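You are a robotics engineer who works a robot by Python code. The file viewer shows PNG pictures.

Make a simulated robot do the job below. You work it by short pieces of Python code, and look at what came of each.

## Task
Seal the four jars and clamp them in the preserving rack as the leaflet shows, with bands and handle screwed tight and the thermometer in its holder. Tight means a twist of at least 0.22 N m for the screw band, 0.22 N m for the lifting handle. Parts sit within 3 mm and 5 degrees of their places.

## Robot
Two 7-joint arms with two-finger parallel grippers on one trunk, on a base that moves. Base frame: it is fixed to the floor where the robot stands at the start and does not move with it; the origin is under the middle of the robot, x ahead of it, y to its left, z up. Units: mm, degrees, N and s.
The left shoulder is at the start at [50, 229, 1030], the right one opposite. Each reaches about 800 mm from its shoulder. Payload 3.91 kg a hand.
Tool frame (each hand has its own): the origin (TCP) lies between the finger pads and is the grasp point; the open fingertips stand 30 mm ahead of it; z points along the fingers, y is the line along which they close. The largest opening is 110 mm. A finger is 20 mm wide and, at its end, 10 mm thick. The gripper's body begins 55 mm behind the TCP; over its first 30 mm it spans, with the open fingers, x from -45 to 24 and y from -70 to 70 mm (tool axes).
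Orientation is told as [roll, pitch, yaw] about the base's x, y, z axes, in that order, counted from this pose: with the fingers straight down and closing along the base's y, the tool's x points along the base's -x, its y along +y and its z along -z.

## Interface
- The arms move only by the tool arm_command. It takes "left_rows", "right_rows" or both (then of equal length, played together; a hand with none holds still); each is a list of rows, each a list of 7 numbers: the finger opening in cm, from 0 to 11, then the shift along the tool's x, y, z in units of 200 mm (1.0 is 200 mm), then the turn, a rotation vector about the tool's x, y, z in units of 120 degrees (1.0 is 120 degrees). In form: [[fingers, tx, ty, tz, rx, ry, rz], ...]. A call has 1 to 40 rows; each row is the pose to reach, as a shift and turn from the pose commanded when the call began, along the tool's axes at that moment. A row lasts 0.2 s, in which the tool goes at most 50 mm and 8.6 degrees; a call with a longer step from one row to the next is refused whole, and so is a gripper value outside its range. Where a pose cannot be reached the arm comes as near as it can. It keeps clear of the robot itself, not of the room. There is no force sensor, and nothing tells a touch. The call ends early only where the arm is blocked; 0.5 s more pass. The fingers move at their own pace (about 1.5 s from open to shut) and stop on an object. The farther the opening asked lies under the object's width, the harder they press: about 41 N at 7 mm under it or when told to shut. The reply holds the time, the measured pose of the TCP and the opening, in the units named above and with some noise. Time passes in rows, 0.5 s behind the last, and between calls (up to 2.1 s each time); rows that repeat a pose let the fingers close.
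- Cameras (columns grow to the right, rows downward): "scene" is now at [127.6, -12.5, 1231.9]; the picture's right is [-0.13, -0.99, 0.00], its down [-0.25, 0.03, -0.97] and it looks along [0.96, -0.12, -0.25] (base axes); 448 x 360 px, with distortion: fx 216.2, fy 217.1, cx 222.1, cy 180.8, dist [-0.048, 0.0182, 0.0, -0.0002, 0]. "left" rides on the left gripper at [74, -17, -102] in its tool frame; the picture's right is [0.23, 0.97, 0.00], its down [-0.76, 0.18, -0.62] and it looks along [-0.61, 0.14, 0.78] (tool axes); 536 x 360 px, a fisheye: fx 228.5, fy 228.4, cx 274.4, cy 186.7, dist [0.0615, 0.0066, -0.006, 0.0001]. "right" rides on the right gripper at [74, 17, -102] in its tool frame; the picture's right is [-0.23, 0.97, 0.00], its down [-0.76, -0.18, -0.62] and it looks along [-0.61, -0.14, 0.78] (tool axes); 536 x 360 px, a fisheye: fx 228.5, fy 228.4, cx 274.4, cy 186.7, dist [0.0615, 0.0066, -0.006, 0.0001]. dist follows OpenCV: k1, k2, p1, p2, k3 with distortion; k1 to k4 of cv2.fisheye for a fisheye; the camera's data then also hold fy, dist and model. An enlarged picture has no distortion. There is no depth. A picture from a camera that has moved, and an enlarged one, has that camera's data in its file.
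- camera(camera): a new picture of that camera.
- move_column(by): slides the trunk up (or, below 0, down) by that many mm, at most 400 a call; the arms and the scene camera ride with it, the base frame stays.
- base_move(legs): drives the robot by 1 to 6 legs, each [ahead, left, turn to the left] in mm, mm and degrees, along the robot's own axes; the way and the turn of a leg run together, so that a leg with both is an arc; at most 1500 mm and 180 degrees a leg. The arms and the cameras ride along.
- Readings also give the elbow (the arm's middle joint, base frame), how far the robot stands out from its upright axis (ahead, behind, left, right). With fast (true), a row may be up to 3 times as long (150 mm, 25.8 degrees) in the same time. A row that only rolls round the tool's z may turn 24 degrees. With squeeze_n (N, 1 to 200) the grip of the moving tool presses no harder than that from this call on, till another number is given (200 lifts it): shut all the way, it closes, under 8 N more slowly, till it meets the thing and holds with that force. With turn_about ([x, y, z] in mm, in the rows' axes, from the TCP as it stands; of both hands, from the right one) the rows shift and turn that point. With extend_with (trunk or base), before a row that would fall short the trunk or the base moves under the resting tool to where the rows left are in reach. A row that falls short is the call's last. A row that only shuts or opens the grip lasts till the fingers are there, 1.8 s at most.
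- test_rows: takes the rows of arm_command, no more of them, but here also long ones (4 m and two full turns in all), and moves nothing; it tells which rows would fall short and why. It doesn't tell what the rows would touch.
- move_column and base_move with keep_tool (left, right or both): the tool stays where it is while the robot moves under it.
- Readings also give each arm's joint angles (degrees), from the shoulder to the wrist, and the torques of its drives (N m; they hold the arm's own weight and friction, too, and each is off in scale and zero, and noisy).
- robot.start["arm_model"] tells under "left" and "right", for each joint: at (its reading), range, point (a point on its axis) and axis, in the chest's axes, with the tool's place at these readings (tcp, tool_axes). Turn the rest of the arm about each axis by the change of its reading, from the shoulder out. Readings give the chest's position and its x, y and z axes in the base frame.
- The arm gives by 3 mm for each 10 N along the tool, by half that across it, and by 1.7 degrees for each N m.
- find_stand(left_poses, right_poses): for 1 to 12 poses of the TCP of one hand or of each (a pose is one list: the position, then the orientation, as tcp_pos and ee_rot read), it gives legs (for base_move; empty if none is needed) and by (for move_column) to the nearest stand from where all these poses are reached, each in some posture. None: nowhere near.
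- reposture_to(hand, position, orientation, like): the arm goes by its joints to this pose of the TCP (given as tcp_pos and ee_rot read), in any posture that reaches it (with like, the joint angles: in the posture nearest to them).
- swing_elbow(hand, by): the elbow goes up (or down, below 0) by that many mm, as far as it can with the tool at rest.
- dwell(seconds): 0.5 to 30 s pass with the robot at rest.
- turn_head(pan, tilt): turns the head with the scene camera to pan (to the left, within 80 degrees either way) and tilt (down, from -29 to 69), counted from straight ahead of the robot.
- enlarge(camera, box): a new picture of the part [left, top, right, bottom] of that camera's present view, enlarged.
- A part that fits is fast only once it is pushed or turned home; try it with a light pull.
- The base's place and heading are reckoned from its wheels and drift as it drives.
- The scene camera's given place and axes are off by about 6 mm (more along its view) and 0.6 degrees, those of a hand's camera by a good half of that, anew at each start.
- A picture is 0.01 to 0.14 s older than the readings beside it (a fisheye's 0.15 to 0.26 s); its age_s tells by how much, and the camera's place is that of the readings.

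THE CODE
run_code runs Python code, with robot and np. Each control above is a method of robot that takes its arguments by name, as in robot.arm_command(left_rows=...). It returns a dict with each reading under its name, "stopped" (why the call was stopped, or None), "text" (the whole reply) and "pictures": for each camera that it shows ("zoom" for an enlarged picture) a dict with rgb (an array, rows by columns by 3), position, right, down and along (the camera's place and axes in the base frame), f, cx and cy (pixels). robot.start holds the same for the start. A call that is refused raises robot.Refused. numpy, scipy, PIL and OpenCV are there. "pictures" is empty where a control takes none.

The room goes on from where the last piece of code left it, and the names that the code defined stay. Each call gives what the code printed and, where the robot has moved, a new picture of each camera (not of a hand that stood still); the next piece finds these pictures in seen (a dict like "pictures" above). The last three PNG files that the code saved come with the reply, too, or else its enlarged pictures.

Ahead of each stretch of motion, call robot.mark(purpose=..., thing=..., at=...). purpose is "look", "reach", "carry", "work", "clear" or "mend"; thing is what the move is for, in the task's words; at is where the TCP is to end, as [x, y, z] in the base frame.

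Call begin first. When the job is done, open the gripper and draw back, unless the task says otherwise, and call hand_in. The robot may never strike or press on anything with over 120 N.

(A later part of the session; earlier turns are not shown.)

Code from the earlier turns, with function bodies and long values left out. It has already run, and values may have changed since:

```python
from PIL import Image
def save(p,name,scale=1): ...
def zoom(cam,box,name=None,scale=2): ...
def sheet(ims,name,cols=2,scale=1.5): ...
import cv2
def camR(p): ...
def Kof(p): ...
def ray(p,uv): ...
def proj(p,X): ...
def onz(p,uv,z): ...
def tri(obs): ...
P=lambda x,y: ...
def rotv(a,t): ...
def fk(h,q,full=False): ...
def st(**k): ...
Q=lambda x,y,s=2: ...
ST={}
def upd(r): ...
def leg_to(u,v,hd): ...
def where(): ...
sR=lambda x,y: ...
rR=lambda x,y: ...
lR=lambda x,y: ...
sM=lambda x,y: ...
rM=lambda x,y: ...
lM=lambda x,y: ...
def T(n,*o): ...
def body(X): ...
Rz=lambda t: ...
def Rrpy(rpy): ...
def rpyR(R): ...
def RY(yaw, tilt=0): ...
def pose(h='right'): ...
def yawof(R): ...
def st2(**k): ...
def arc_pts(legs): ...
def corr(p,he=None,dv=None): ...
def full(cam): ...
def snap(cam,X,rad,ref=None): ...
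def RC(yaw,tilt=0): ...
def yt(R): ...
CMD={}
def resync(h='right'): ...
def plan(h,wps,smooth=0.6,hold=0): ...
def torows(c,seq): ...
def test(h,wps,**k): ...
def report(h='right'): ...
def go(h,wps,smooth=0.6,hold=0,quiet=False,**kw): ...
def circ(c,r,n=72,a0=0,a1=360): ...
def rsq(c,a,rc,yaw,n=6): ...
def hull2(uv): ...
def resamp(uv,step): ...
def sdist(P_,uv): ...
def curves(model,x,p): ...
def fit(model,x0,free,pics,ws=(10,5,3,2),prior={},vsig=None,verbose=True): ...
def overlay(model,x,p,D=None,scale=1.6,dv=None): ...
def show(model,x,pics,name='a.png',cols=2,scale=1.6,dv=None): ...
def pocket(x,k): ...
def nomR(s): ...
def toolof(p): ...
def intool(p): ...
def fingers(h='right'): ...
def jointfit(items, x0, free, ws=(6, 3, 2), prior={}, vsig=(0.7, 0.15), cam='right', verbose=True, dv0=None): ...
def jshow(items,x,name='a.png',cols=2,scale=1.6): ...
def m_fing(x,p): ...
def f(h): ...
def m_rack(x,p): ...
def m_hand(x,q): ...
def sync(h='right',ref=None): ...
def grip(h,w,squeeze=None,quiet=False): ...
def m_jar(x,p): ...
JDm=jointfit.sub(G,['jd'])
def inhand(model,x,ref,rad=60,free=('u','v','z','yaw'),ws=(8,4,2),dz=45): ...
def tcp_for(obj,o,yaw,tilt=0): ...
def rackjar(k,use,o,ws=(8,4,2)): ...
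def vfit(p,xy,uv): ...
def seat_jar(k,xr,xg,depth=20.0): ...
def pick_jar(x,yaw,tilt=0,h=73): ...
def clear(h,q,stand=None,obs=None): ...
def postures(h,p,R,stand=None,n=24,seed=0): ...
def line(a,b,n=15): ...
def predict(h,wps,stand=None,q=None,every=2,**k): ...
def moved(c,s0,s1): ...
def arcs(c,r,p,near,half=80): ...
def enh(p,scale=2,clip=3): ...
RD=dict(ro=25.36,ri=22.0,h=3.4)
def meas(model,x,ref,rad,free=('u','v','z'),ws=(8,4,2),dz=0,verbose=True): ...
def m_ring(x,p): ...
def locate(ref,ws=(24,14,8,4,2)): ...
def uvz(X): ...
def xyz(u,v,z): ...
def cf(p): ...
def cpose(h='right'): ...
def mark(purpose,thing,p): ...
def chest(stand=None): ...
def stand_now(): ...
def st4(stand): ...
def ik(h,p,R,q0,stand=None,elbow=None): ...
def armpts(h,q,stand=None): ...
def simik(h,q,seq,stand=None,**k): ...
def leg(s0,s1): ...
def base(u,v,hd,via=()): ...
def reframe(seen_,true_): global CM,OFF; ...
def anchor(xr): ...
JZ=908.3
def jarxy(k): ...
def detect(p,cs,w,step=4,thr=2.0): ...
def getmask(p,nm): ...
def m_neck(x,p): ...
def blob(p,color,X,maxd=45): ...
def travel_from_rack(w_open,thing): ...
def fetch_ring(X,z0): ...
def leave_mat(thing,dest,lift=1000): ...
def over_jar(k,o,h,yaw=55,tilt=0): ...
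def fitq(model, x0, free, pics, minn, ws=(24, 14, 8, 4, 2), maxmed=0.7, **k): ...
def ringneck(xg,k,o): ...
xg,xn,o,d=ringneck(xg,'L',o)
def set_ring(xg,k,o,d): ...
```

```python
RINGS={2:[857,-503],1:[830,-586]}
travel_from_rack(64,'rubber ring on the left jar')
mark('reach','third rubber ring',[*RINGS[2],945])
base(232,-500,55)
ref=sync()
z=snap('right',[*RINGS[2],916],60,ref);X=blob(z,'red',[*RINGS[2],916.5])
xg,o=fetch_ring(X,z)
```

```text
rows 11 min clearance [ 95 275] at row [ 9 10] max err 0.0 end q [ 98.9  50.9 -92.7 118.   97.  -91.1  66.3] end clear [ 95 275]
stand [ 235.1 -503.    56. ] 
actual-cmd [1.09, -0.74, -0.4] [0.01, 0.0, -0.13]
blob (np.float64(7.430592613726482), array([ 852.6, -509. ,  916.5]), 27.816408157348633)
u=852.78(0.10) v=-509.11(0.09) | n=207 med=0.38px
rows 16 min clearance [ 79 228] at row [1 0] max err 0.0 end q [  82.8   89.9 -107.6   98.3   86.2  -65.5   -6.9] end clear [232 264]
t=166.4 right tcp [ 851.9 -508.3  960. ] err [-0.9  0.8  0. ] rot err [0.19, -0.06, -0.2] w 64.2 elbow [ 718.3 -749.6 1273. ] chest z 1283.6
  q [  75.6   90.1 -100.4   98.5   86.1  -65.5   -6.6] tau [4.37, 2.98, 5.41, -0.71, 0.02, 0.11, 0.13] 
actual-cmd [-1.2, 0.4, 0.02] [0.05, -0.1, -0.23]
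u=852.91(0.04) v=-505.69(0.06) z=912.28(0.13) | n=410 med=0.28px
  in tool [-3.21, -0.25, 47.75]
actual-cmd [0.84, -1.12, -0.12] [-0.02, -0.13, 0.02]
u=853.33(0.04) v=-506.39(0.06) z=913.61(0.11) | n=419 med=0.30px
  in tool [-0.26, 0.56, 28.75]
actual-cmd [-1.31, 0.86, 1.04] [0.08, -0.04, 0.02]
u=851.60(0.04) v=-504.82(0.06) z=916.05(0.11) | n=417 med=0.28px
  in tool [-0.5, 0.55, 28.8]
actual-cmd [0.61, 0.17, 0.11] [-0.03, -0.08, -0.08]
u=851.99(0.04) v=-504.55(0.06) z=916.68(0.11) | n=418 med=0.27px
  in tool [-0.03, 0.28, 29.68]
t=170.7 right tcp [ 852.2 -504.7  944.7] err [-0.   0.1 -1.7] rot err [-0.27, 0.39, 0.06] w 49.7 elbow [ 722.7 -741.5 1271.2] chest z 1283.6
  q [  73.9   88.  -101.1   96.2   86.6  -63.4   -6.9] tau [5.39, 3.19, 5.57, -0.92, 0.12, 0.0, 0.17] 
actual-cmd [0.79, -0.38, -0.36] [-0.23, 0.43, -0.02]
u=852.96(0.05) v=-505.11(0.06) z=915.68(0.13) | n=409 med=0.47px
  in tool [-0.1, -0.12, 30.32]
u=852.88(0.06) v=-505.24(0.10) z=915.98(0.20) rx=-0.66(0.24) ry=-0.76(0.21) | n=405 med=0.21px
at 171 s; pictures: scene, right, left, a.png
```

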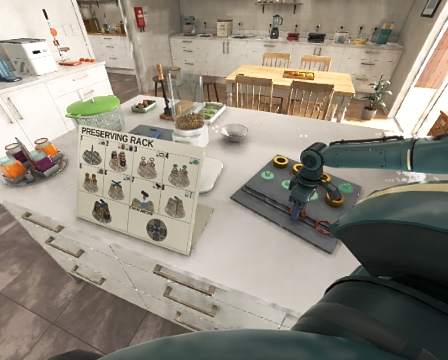

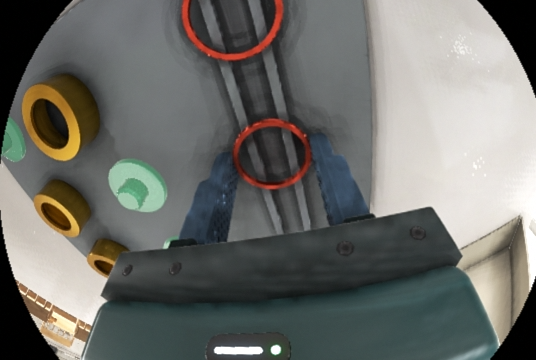

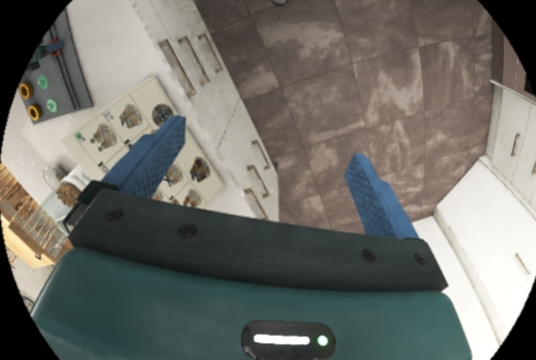

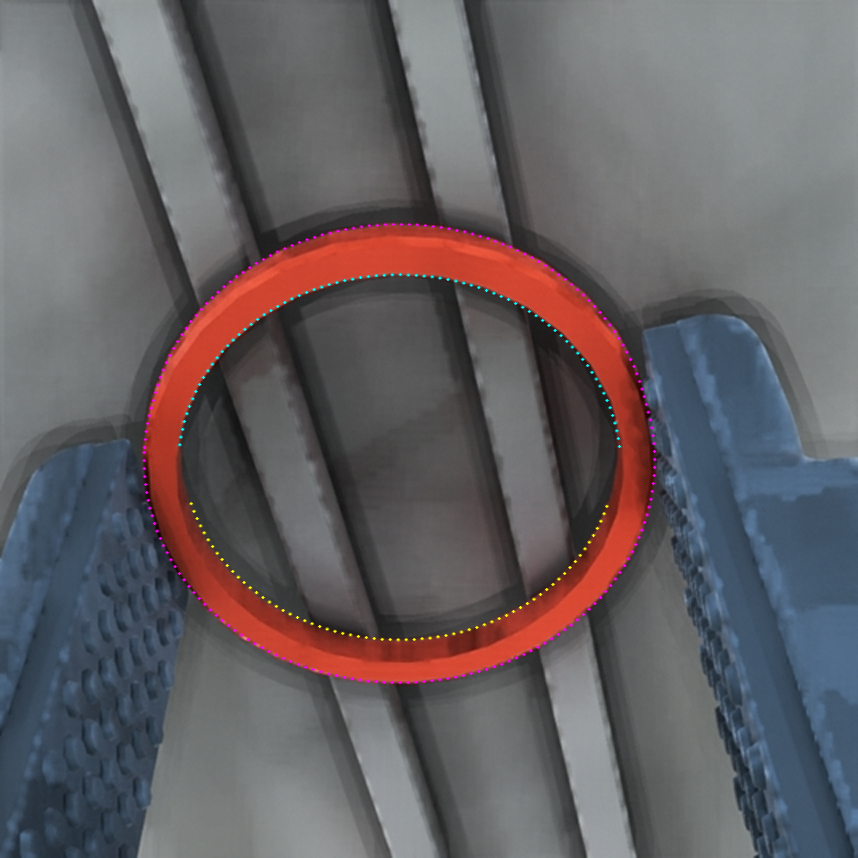

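```python
k='N'
i1=leave_mat('rubber ring to the near jar',[*jarxy(k),1025]);Image.fromarray(i1).save('b.png')
over_jar(k,o,11)
xg,xn,o,d=ringneck(xg,k,o)
```

```text
rows 17 min clearance [ 77 223] at row [14 15] max err 0.0 end q [ 90.9  50.5 -84.  116.6  93.7 -95.8  66.3] end clear [ 78 223]
stand [256.1 248.6  54.7] stopped in leg 1: the robot was blocked; the commanded pose is now the measured one
time: 185.0
left_tcp_pos: [399.3, 529.1, 1418.5]
left_ee_rot: [0.0, 0.1, 45.7]
left_width: 110.0
left_joint angles: [138.4, 39.4, -87.0, 99.8, -44.2, 113.7, -108.3]
left_joint torques: [8.78, -1.38, 3.74, -3.59, -0.01, 0.13, 0.03]
left_elbow: [148.6, 635.1, 1472.5]
right_tcp_pos: [703.5, 346.3, 1130.2]
right_ee_rot: [0.1, 0.1, 46.0]
right_width: 49.7
right_joint angles: [89.9, 50.5, -83.1, 117.2, 93.0, -96.0, 66.5]
right_joint torques: [9.96, -0.41, 5.51, -1.73, 0.13, 0.05, 0.11]
right_elbow: [802.2, 60.5, 1287.2]
trunk travel left (down, up): [-505.0, -2.0]
robot x, y, heading: [290.7, 192.1, 45.8]
stands out: [444.0, 295.0, 472.0, 517.0]
chest position: [291.9, 192.5, 1285.1]
chest axes: [[0.6991, 0.715, -0.0006], [-0.715, 0.6991, -0.0001], [0.0003, 0.0005, 1.0]]
head pan, tilt: [-34.9, 39.9]
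stopped in leg 1: the robot was blocked; the commanded pose is now the measured one
Traceback (most recent call last):
  File "code79", line 3, in <module>
    i1=leave_mat('rubber ring to the near jar',[*jarxy(k),1025]);Image.fromarray(i1).save('b.png')
  File "code73", line 7, in leave_mat
    base(*RACKSTAND)
    ~~~~^^^^^^^^^^^^
  File "code64", line 33, in base
    if r['stopped']: print(r['text']);raise RuntimeError('base stopped')
                                      ^^^^^^^^^^^^^^^^^^^^^^^^^^^^^^^^^^
RuntimeError: base stopped
at 185 s; pictures: scene, right, left
```

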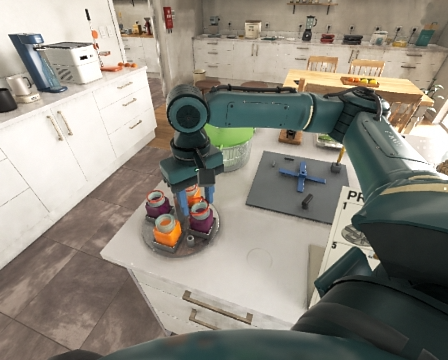

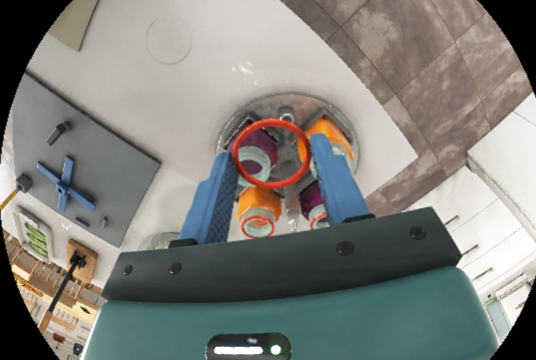

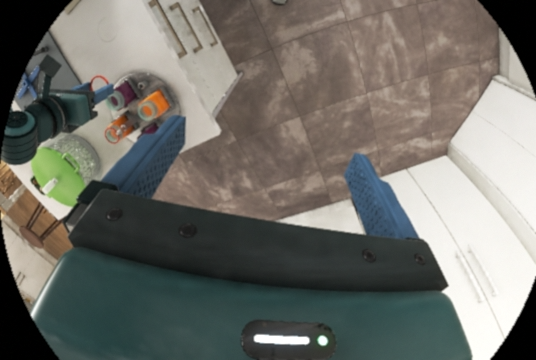

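```python
RACKSTAND=(206,295,55)
ref=sync();xr,z=locate(ref);i1=overlay(m_rack,xr,z,scale=1.2);anchor(xr)
dz_=zoom('left',[120,0,260,140]);sheet([i1,dz_],'b.png',scale=1.2)
over_jar(k,o,11)
xg,xn,o,d=ringneck(xg,k,o)
```

```text
actual-cmd [-2.0, -0.7, 0.53] [0.16, -0.11, 0.43]
u=721.01(0.15) v=572.81(0.12) yaw=1.11(0.11) | n=254 med=0.41px
reframed by [7.19, 2.19, -0.56] stand [260.1 255.3  54.2]
rows 9 min clearance [ 63 234] at row [7 0] max err 0.0 end q [ 81.8  32.9 -89.2  91.7  83.  -86.5  58.2] end clear [ 63 321]
t=187.7 right tcp [ 655.2  574.4 1038. ] err [-0.2  0.6  1.9] rot err [-0.06, -0.08, 0.24] w 49.7 elbow [ 756.3  292.3 1247.9] chest z 1283.6
  q [ 82.3  32.7 -89.4  91.6  83.5 -86.6  58.1] tau [12.99, 0.27, 5.46, -0.4, -0.01, 0.1, 0.19] 
actual-cmd [0.99, 0.09, 1.47] [-0.01, 0.05, 0.14]
  in tool [-0.11, -0.23, 30.19]
  fit {'u': 656.36, 'v': 578.62, 'z': 907.65} inliers 209 med 0.27
ring - seat [0.29, -4.81, 13.25] tilt -0.8 -0.8
at 188 s; pictures: scene, right, b.png, a.png
```

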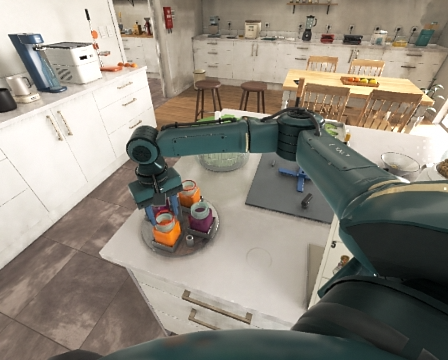

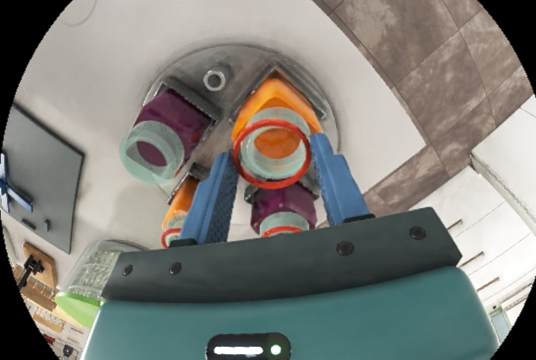

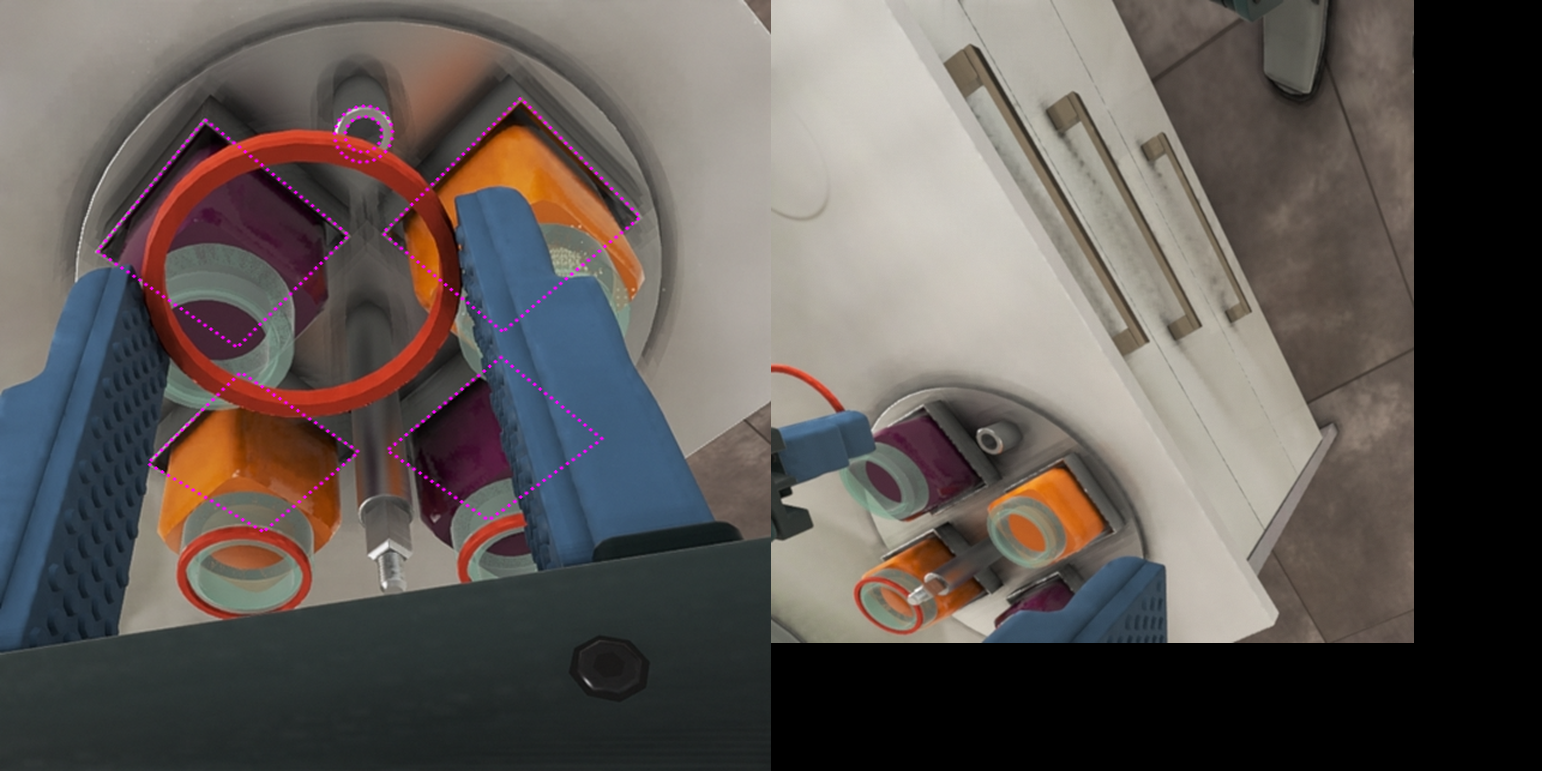

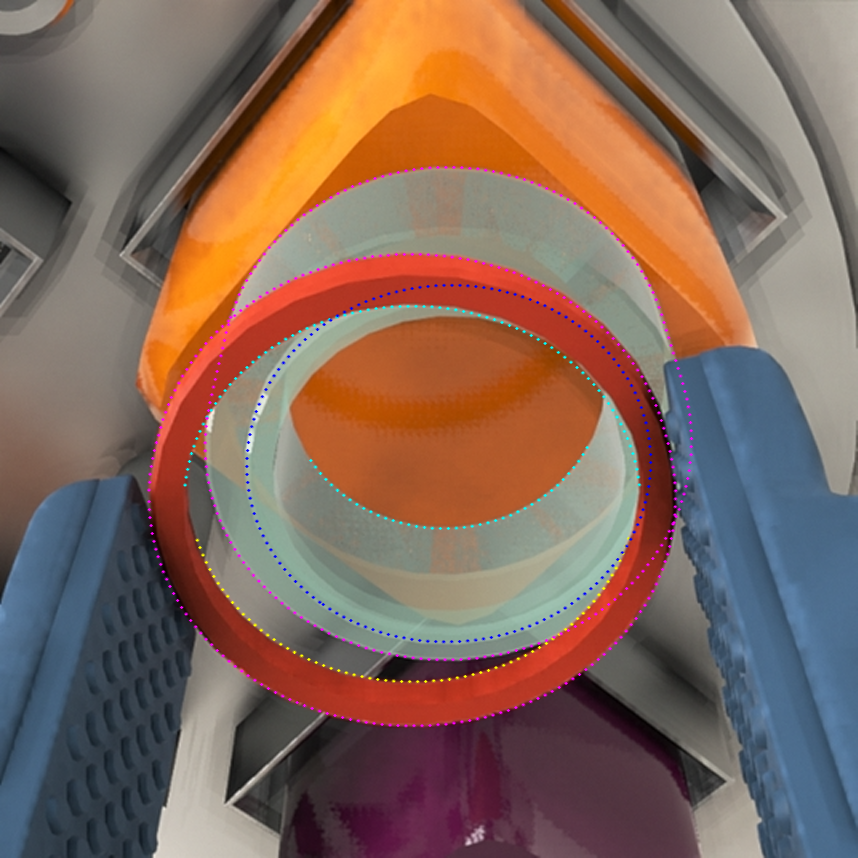

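```python
def nudge_frame(xn,k):
    s=[xn['u'],xn['v'],0];reframe(s,[*jarxy(k),0])
nudge_frame(xn,k)
set_ring(xg,k,o,d)
```

```text
reframed by [-0.78, -4.83, 0.0] stand [258.7 249.4  54.2]
actual-cmd [-1.54, 1.47, 0.49] [0.15, -0.04, -0.13]
  in tool [0.11, 0.02, 29.72]
  fit {'u': 654.17, 'v': 574.95, 'z': 908.49} inliers 164 med 0.22
ring - seat [-0.39, -0.37, 2.16] tilt -0.8 -1.0
actual-cmd [0.53, -1.09, -0.89] [-0.13, -0.02, 0.06]
u=655.35(0.06) v=573.39(0.05) z=995.86(0.13) | n=337 med=0.30px
  in tool [-0.45, -0.84, 30.08]
  fit {'u': 655.94, 'v': 573.27, 'z': 908.83} inliers 172 med 0.26
u=655.26(0.10) v=573.32(0.08) z=996.04(0.21) rx=-0.08(0.27) ry=0.28(0.25) | n=338 med=0.32px
RELEASED ring - seat [-0.59, 0.11, 0.58]
at 190 s; pictures: scene, right, a.png
```

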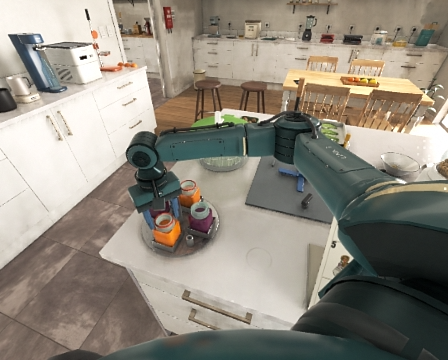

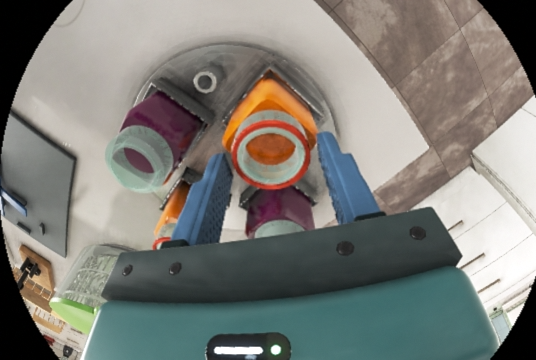

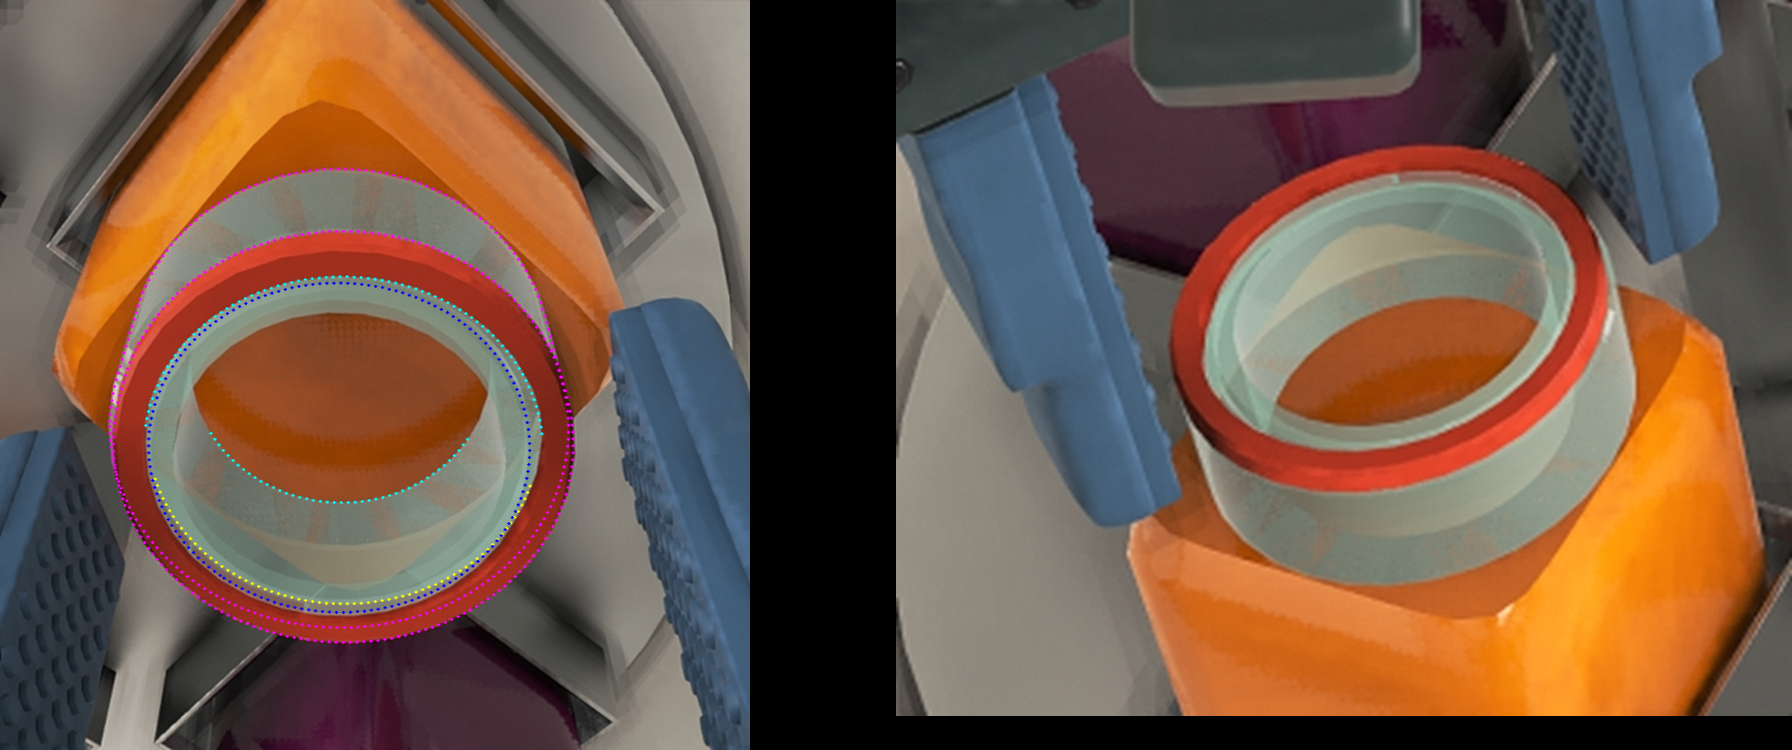

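```python
def travel_pose():
    s=stand_now();return np.array([s[0],s[1],1130])+Rz(s[2]-55)@[400,225,0],s[2]
def pass_clear():
    s=stand_now();cl=np.array([clear('right',ST['right_joint angles'],[235,v,55,ST['chest position'][2]]) for v in range(-560,300,40)]).min(0);print('clearance on the walk',cl)
    return cl.min()
def travel_from_rack(w_open,thing):
    c=CMD['right']['p'];tp,yw=travel_pose()
    w=[dict(p=[c[0],c[1],1100 if c[0]>700 else 1090],v=130),dict(p=tp,yaw=yw,tilt=0,w=w_open)]
    mark('clear',thing,tp);predict('right',w);go('right',w,quiet=True)
    if pass_clear()<45:
        upd(robot.swing_elbow(hand='right',by=50));assert pass_clear()>45
def leave_mat(thing,dest,lift=1000,via=(),tilt=0):
    mark('carry',thing,dest);c=CMD['right']['p'];tp,yw=travel_pose();s=stand_now()
    w=[dict(p=[c[0],c[1],lift],v=90),dict(p=[(c[0]+640)/2+30,min(c[1],-385),1090]),dict(p=[tp[0]+30,min(-370,tp[1]-60),1130],yaw=yw+5,tilt=tilt),dict(p=tp,yaw=yw)]
    predict('right',w);go('right',w,quiet=True)
    if pass_clear()<45:
        upd(robot.swing_elbow(hand='right',by=50));assert pass_clear()>45
    base(*RACKSTAND,via=via)
    ref=sync();xr,z=locate(ref);im=overlay(m_rack,xr,z,scale=1.2);anchor(xr);return im
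travel_from_rack(64,'rubber ring on the near jar')
mark('reach','fourth rubber ring',[*RINGS[1],945])
base(208,-540,55,via=[(208,170,54.2)])
ref=sync()
z=snap('right',[*RINGS[1],916],60,ref);X=blob(z,'red',[*RINGS[1],916.5])
```

```text
rows 9 min clearance [ 60 223] at row [0 8] max err 0.0 end q [ 90.2  50.6 -83.3 113.8  92.9 -96.2  63.3] end clear [ 66 223]
clearance on the walk [58 57]
stand [ 210.5 -533.9   54.5] 
actual-cmd [0.26, -0.35, 1.19] [-0.07, 0.05, -0.05]
blob (np.float64(4.430557066390831), array([ 834.2, -587.3,  916.5]), 28.269275665283203)
at 197 s; pictures: scene, right, left, 484_zoom.png
```

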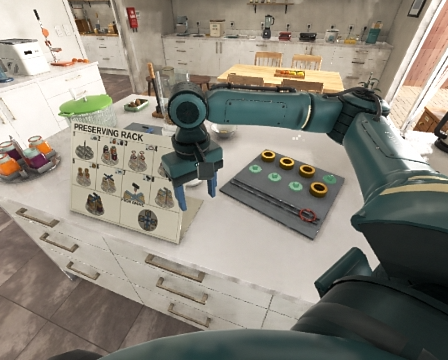

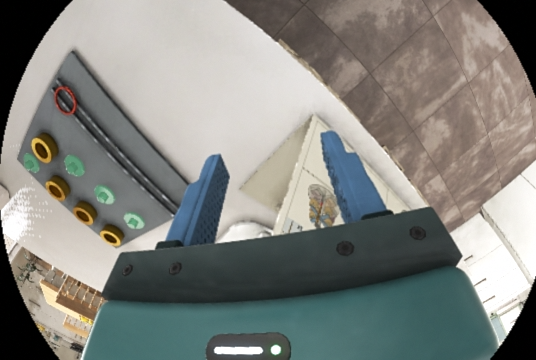

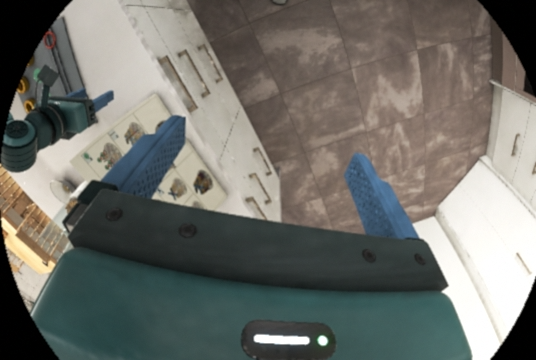

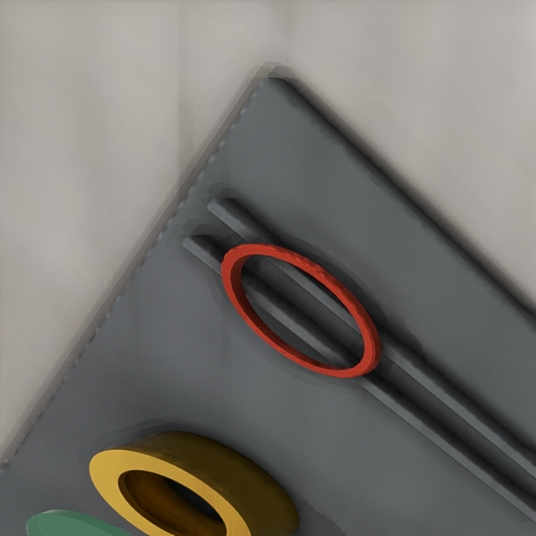

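```python
LID0=[(1028,-370),(1000,-455),(968,-538),(1063,-667)];BAND0=[(1120,-402),(1095,-487),(1068,-571),(966,-613)]
PV0={('l',i):snap('right',[*q,915],45,ref) for i,q in enumerate(LID0)};PV0.update({('b',i):snap('right',[*q,920],50,ref) for i,q in enumerate(BAND0)})
HV=[snap('left',[570,-330,700],200),snap('right',[570,-330,800],120,ref)]
def fetch_ring(X,z0):
    x=fit(m_ring,dict(RD,u=X[0],v=X[1],z=914.6),['u','v'],[z0],ws=(8,4,2))
    c=CMD['right']['p']
    w=[dict(p=[660,min(-370,c[1]-80),1125]),dict(p=[x['u']-30,x['v'],1040],yaw=72,tilt=0,w=64),dict(p=[x['u'],x['v'],995],v=150),dict(p=[x['u'],x['v'],960],v=90)]
    predict('right',w);go('right',w)
    ref=sync();x,o,z=meas(m_ring,x,ref,42,ws=(24,12,5,2))
    global PV1
    PV1={('l',2):snap('right',[*LID0[2],915],45,ref),('b',3):snap('right',[*BAND0[3],920],50,ref)}
    for i in range(3):
        e=o-[0,0,29.9]
        if i and abs(e[2])<1.4 and abs(e[0])<2 and abs(e[1])<2.5: break
        go('right',[dict(p=CMD['right']['p']+CMD['right']['R']@e,v=35)],smooth=0.3,quiet=True)
        ref=sync();p,R=toolof(ref);c=p+R@[0,0,30.2];x,o,z=meas(m_ring,dict(x,u=c[0],v=c[1],z=c[2]),ref,42,ws=(20,10,4,2))
    grip('right',46.5)
    ref=sync();x,o,z=meas(m_ring,x,ref,42,ws=(20,10,4,2))
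    x2=fit(m_ring,dict(x,rx=0,ry=0),['u','v','z','rx','ry'],[z],ws=(3,2))
    show(m_ring,x,[z],cols=1);return x,o
xg,o=fetch_ring(X,z)
sheet([PV0['l',2],PV1['l',2],PV0['b',3],PV1['b',3]],'b.png',scale=1.3)
```

```text
u=834.25(0.11) v=-587.84(0.10) | n=175 med=0.16px
rows 16 min clearance [ 92 243] at row [0 0] max err 0.0 end q [ 73.4  93.7 -99.6  97.6  87.5 -63.9 -13.2] end clear [297 345]
t=200.5 right tcp [ 834.7 -586.5  960.3] err [0.4 1.4 0.3] rot err [-0.22, 0.28, -0.06] w 64.1 elbow [ 678.8 -807.8 1282.1] chest z 1283.0
  q [ 68.3  93.7 -94.2  97.6  87.8 -64.5 -13.2] tau [3.94, 4.38, 5.41, -0.67, -0.02, -0.01, 0.22] 
actual-cmd [0.31, 1.86, 0.04] [-0.22, 0.17, -0.07]
u=832.30(0.04) v=-583.34(0.06) z=912.20(0.13) | n=409 med=0.27px
  in tool [-2.03, 2.88, 47.84]
actual-cmd [0.36, -0.16, 0.49] [-0.01, -0.05, 0.04]
u=833.01(0.04) v=-583.37(0.06) z=914.04(0.11) | n=420 med=0.29px
  in tool [-0.23, -0.22, 28.54]
t=202.4 right tcp [ 832.  -584.6  942.6] err [-0.7 -1.2  0. ] rot err [0.04, 0.26, -0.04] w 49.9 elbow [ 683.7 -800.2 1278. ] chest z 1283.0
  q [ 66.6  92.  -95.5  96.6  87.3 -61.6 -12.3] tau [4.43, 5.0, 4.98, -1.0, 0.08, 0.04, 0.13] 
actual-cmd [-0.01, -0.01, -0.12] [-0.01, 0.01, -0.0]
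u=833.15(0.04) v=-583.35(0.06) z=914.92(0.12) | n=409 med=0.30px
  in tool [-0.31, -0.35, 27.54]
u=833.06(0.07) v=-583.50(0.10) z=915.23(0.20) rx=-0.35(0.23) ry=0.15(0.21) | n=409 med=0.21px
at 202 s; pictures: scene, right, a.png, b.png
```

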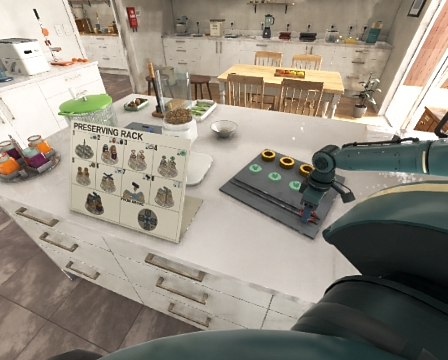

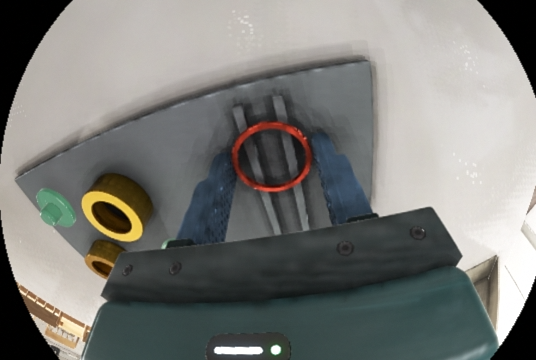

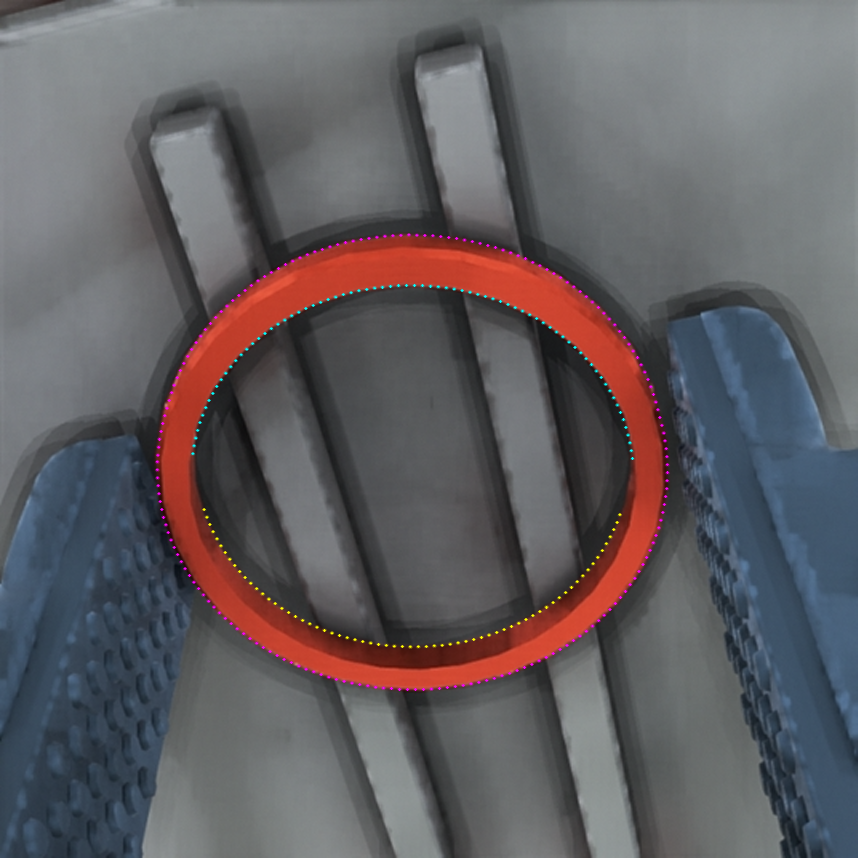

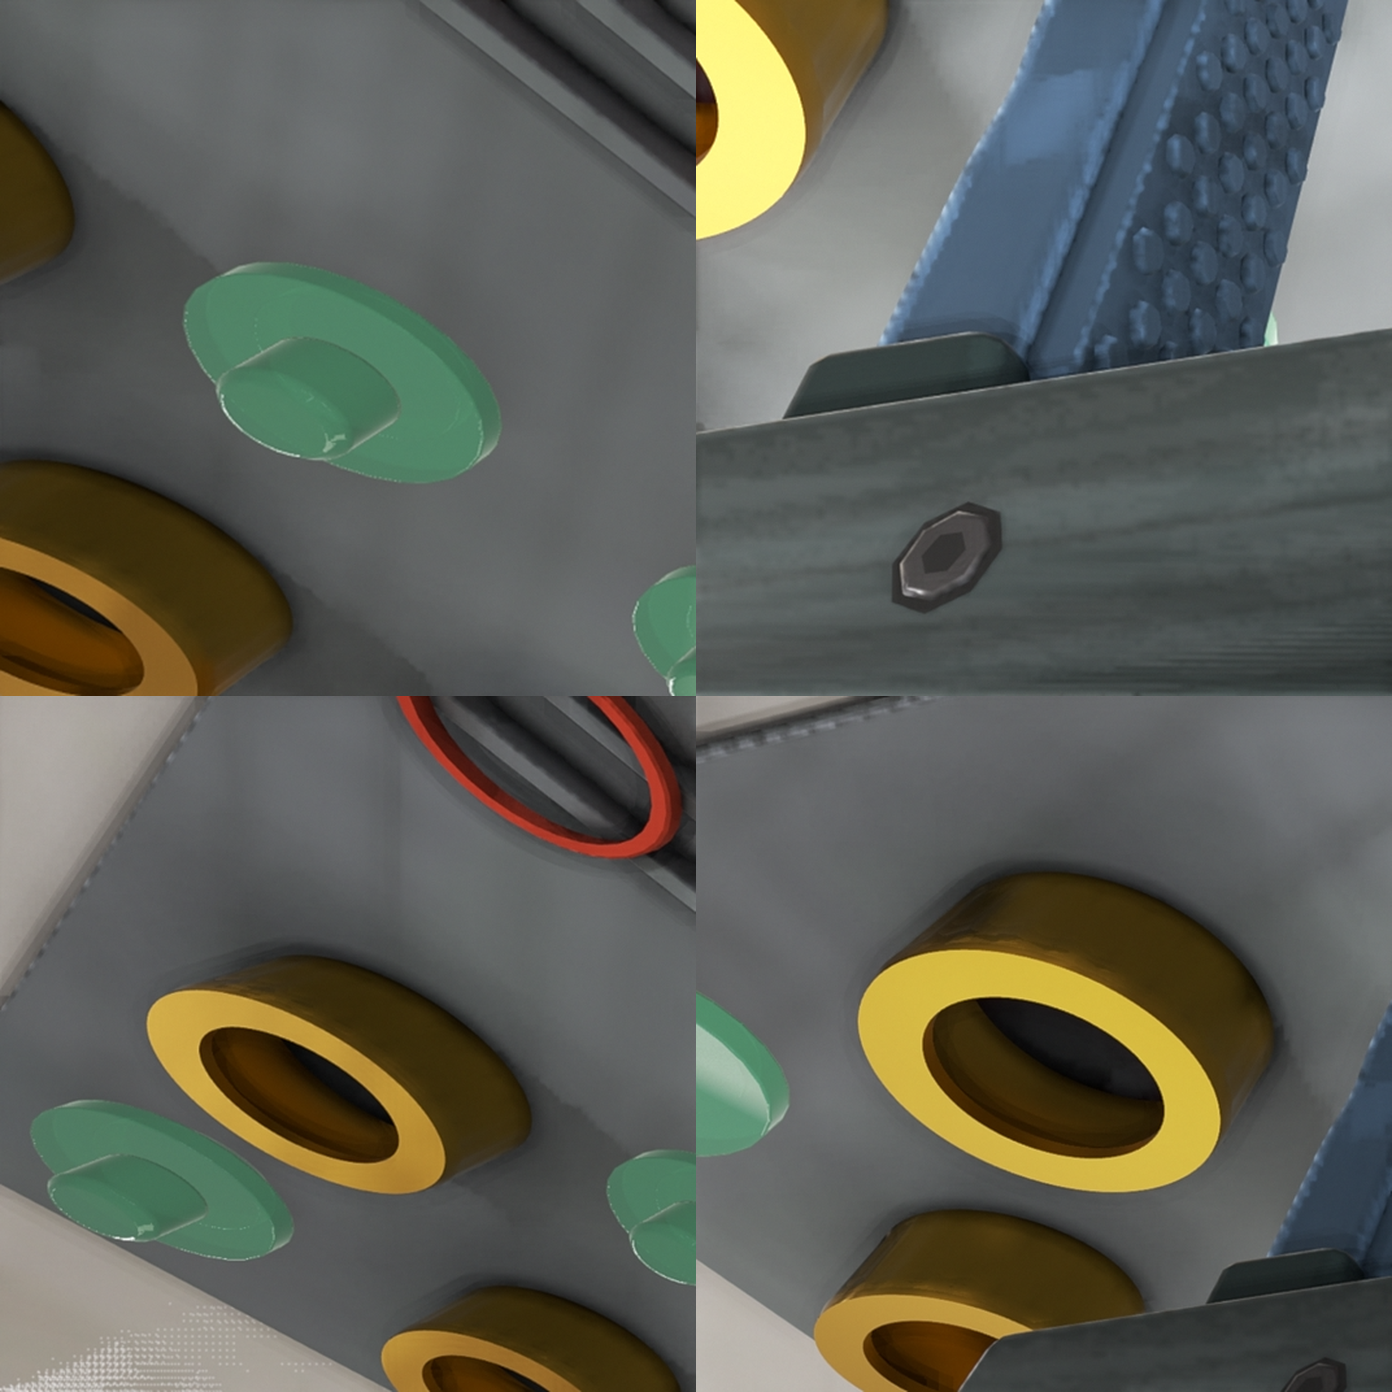

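```python
k='R'
i1=leave_mat('rubber ring to the right jar',[*jarxy(k),1025]);Image.fromarray(i1).save('b.png')
over_jar(k,o,12)
xg,xn,o,d=ringneck(xg,k,o)
```

```text
rows 17 min clearance [ 91 243] at row [16 15] max err 0.0 end q [  84.7   50.   -76.5  113.7   90.7 -100.    63.4] end clear [ 91 243]
clearance on the walk [58 57]
stand [217.9 293.8  55. ] 
actual-cmd [-0.16, -1.87, 0.97] [0.31, 0.1, -0.09]
u=730.29(0.15) v=581.78(0.14) yaw=0.74(0.11) | n=248 med=0.44px
reframed by [-2.09, -6.78, -0.19] stand [214.9 288.7  54.8]
rows 9 min clearance [ 32 249] at row [7 5] max err 0.0 end q [ 78.8  57.1 -86.1  98.1  83.2 -85.3  40.9] end clear [ 32 251]
t=213.8 right tcp [ 727.1  503.8 1035.7] err [-1.2  2.   1.4] rot err [-0.06, -0.08, 0.35] w 49.8 elbow [ 739.3  204.7 1251.1] chest z 1285.1
  q [ 79.3  56.9 -86.4  98.5  83.4 -85.7  41.1] tau [10.62, 2.07, 6.0, -0.36, 0.12, 0.08, 0.18] 
actual-cmd [-0.92, 1.89, 1.9] [-0.05, -0.14, 0.26]
  in tool [-0.27, -0.11, 27.14]
  fit {'u': 729.39, 'v': 503.54, 'z': 908.64} inliers 237 med 0.27
ring - seat [-1.65, 0.22, 13.95] tilt 0.3 0.6
at 214 s; pictures: scene, right, left, b.png, a.png
```

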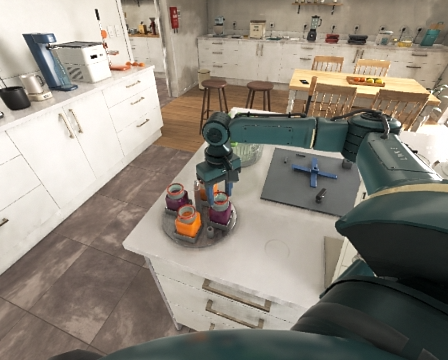

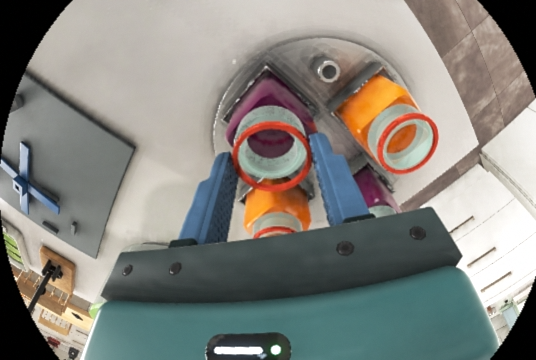

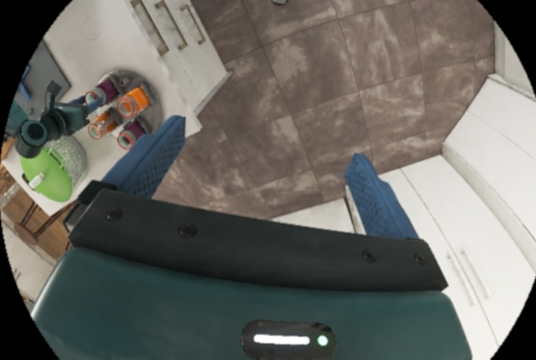

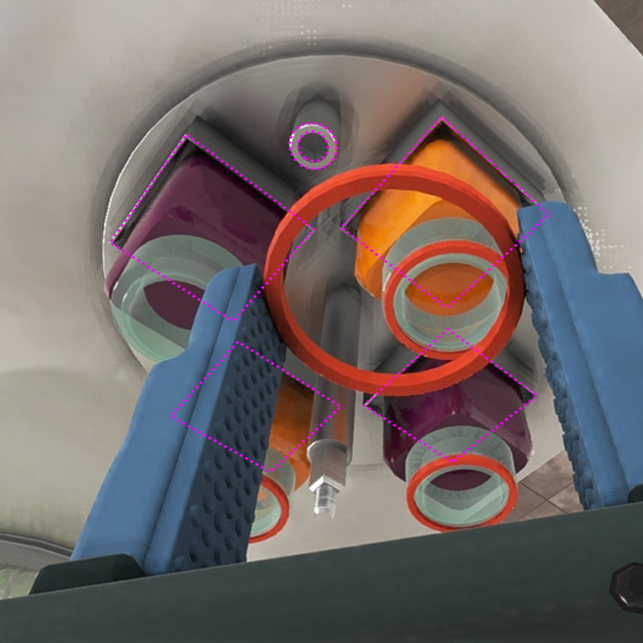

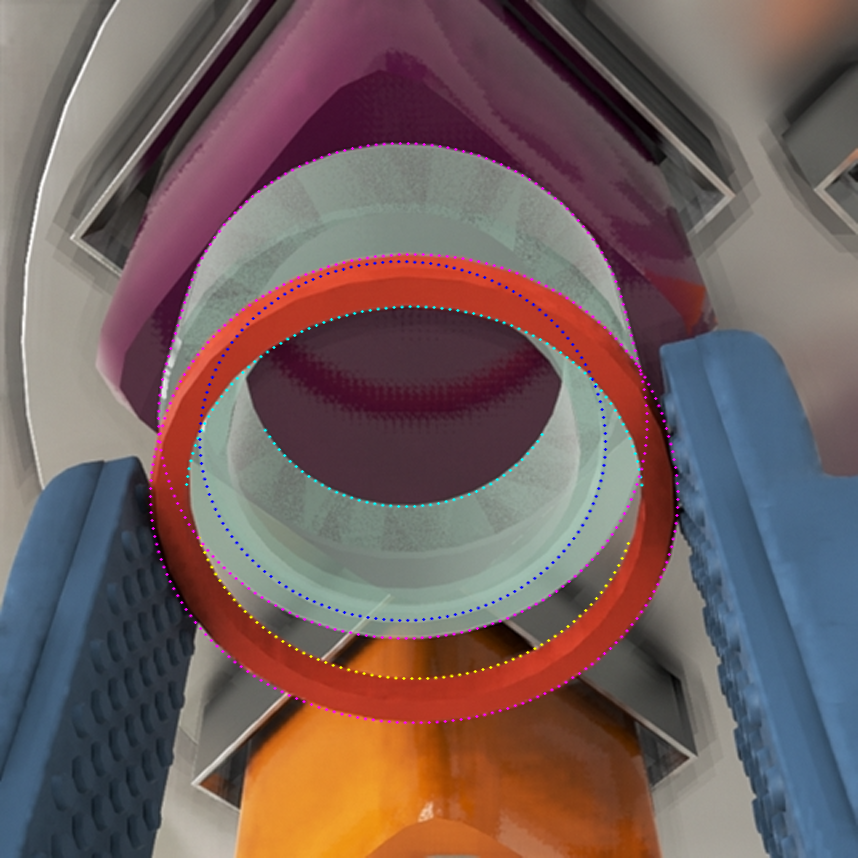

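```python
nudge_frame(xn,k)
def set_ring(xg,k,o,d):
    hc=0.43+30.9-o[2];down=0
    for i in range(5):
        if np.hypot(*d[:2])<0.55 and d[2]<hc+1.2: break
        dz=hc+0.4-d[2]
        if d[2]<hc+3: dz=np.clip(dz,-1.3 if down<1.5 else 0,1.5);down-=dz
        go('right',[dict(p=CMD['right']['p']+[-.85*d[0],-.85*d[1],dz],v=20)],smooth=0.25,quiet=True)
        xg,xn,o,d=ringneck(xg,k,o)
    else: raise RuntimeError('not centred')
    grip('right',58,quiet=True)
    ref=sync()
    xg,o_,z=meas(m_ring,dict(xg,z=xg['z']-d[2]),ref,42,ws=(20,10,4,2),dz=-6)
    xn=fitq(m_neck,dict(JDm,u=jarxy(k)[0],v=jarxy(k)[1],z=JZ-.7),['u','v','z'],[z],120)
    x2=fit(m_ring,dict(xg,rx=0,ry=0),['u','v','z','rx','ry'],[z],ws=(4,2))
    d=np.array([xg['u']-xn['u'],xg['v']-xn['v'],xg['z']-xn['z']-xn['hn']]);print('RELEASED ring - seat',np.round(d,2).tolist())
    s=snap('scene',[xg['u'],xg['v'],xg['z']],40)
    sheet([overlay(lambda x,p:m_ring(xg,p)+m_neck(xn,p),{},z,scale=1.4),cv2.resize(s['rgb'],None,fx=2,fy=2,interpolation=cv2.INTER_CUBIC)],'a.png',scale=1)
set_ring(xg,k,o,d)
```

```text
reframed by [-0.58, -1.76, 0.0] stand [214.9 287.   54.8]
actual-cmd [1.04, -0.96, 0.64] [0.11, -0.03, -0.22]
  in tool [-0.27, -0.11, 27.16]
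  fit {'u': 728.83, 'v': 501.2, 'z': 908.47} inliers 159 med 0.22
ring - seat [0.74, -0.27, 5.37] tilt 0.5 0.7
actual-cmd [0.53, -0.37, 0.77] [0.01, 0.04, -0.01]
  in tool [-0.24, -0.1, 27.07]
  fit {'u': 729.05, 'v': 501.13, 'z': 908.91} inliers 159 med 0.22
ring - seat [0.39, -0.36, 5.02] tilt 0.6 0.6
actual-cmd [0.03, 0.46, -0.51] [-0.02, 0.0, -0.01]
u=729.94(0.06) v=500.49(0.05) z=996.21(0.14) | n=351 med=0.38px
  in tool [0.1, -0.9, 30.72]
  fit {'u': 729.39, 'v': 500.63, 'z': 909.18} inliers 180 med 0.26
u=729.86(0.10) v=500.42(0.08) z=996.40(0.22) rx=-0.23(0.27) ry=0.14(0.26) | n=350 med=0.35px
RELEASED ring - seat [0.56, -0.14, 0.58]
at 216 s; pictures: scene, right, a.png
```

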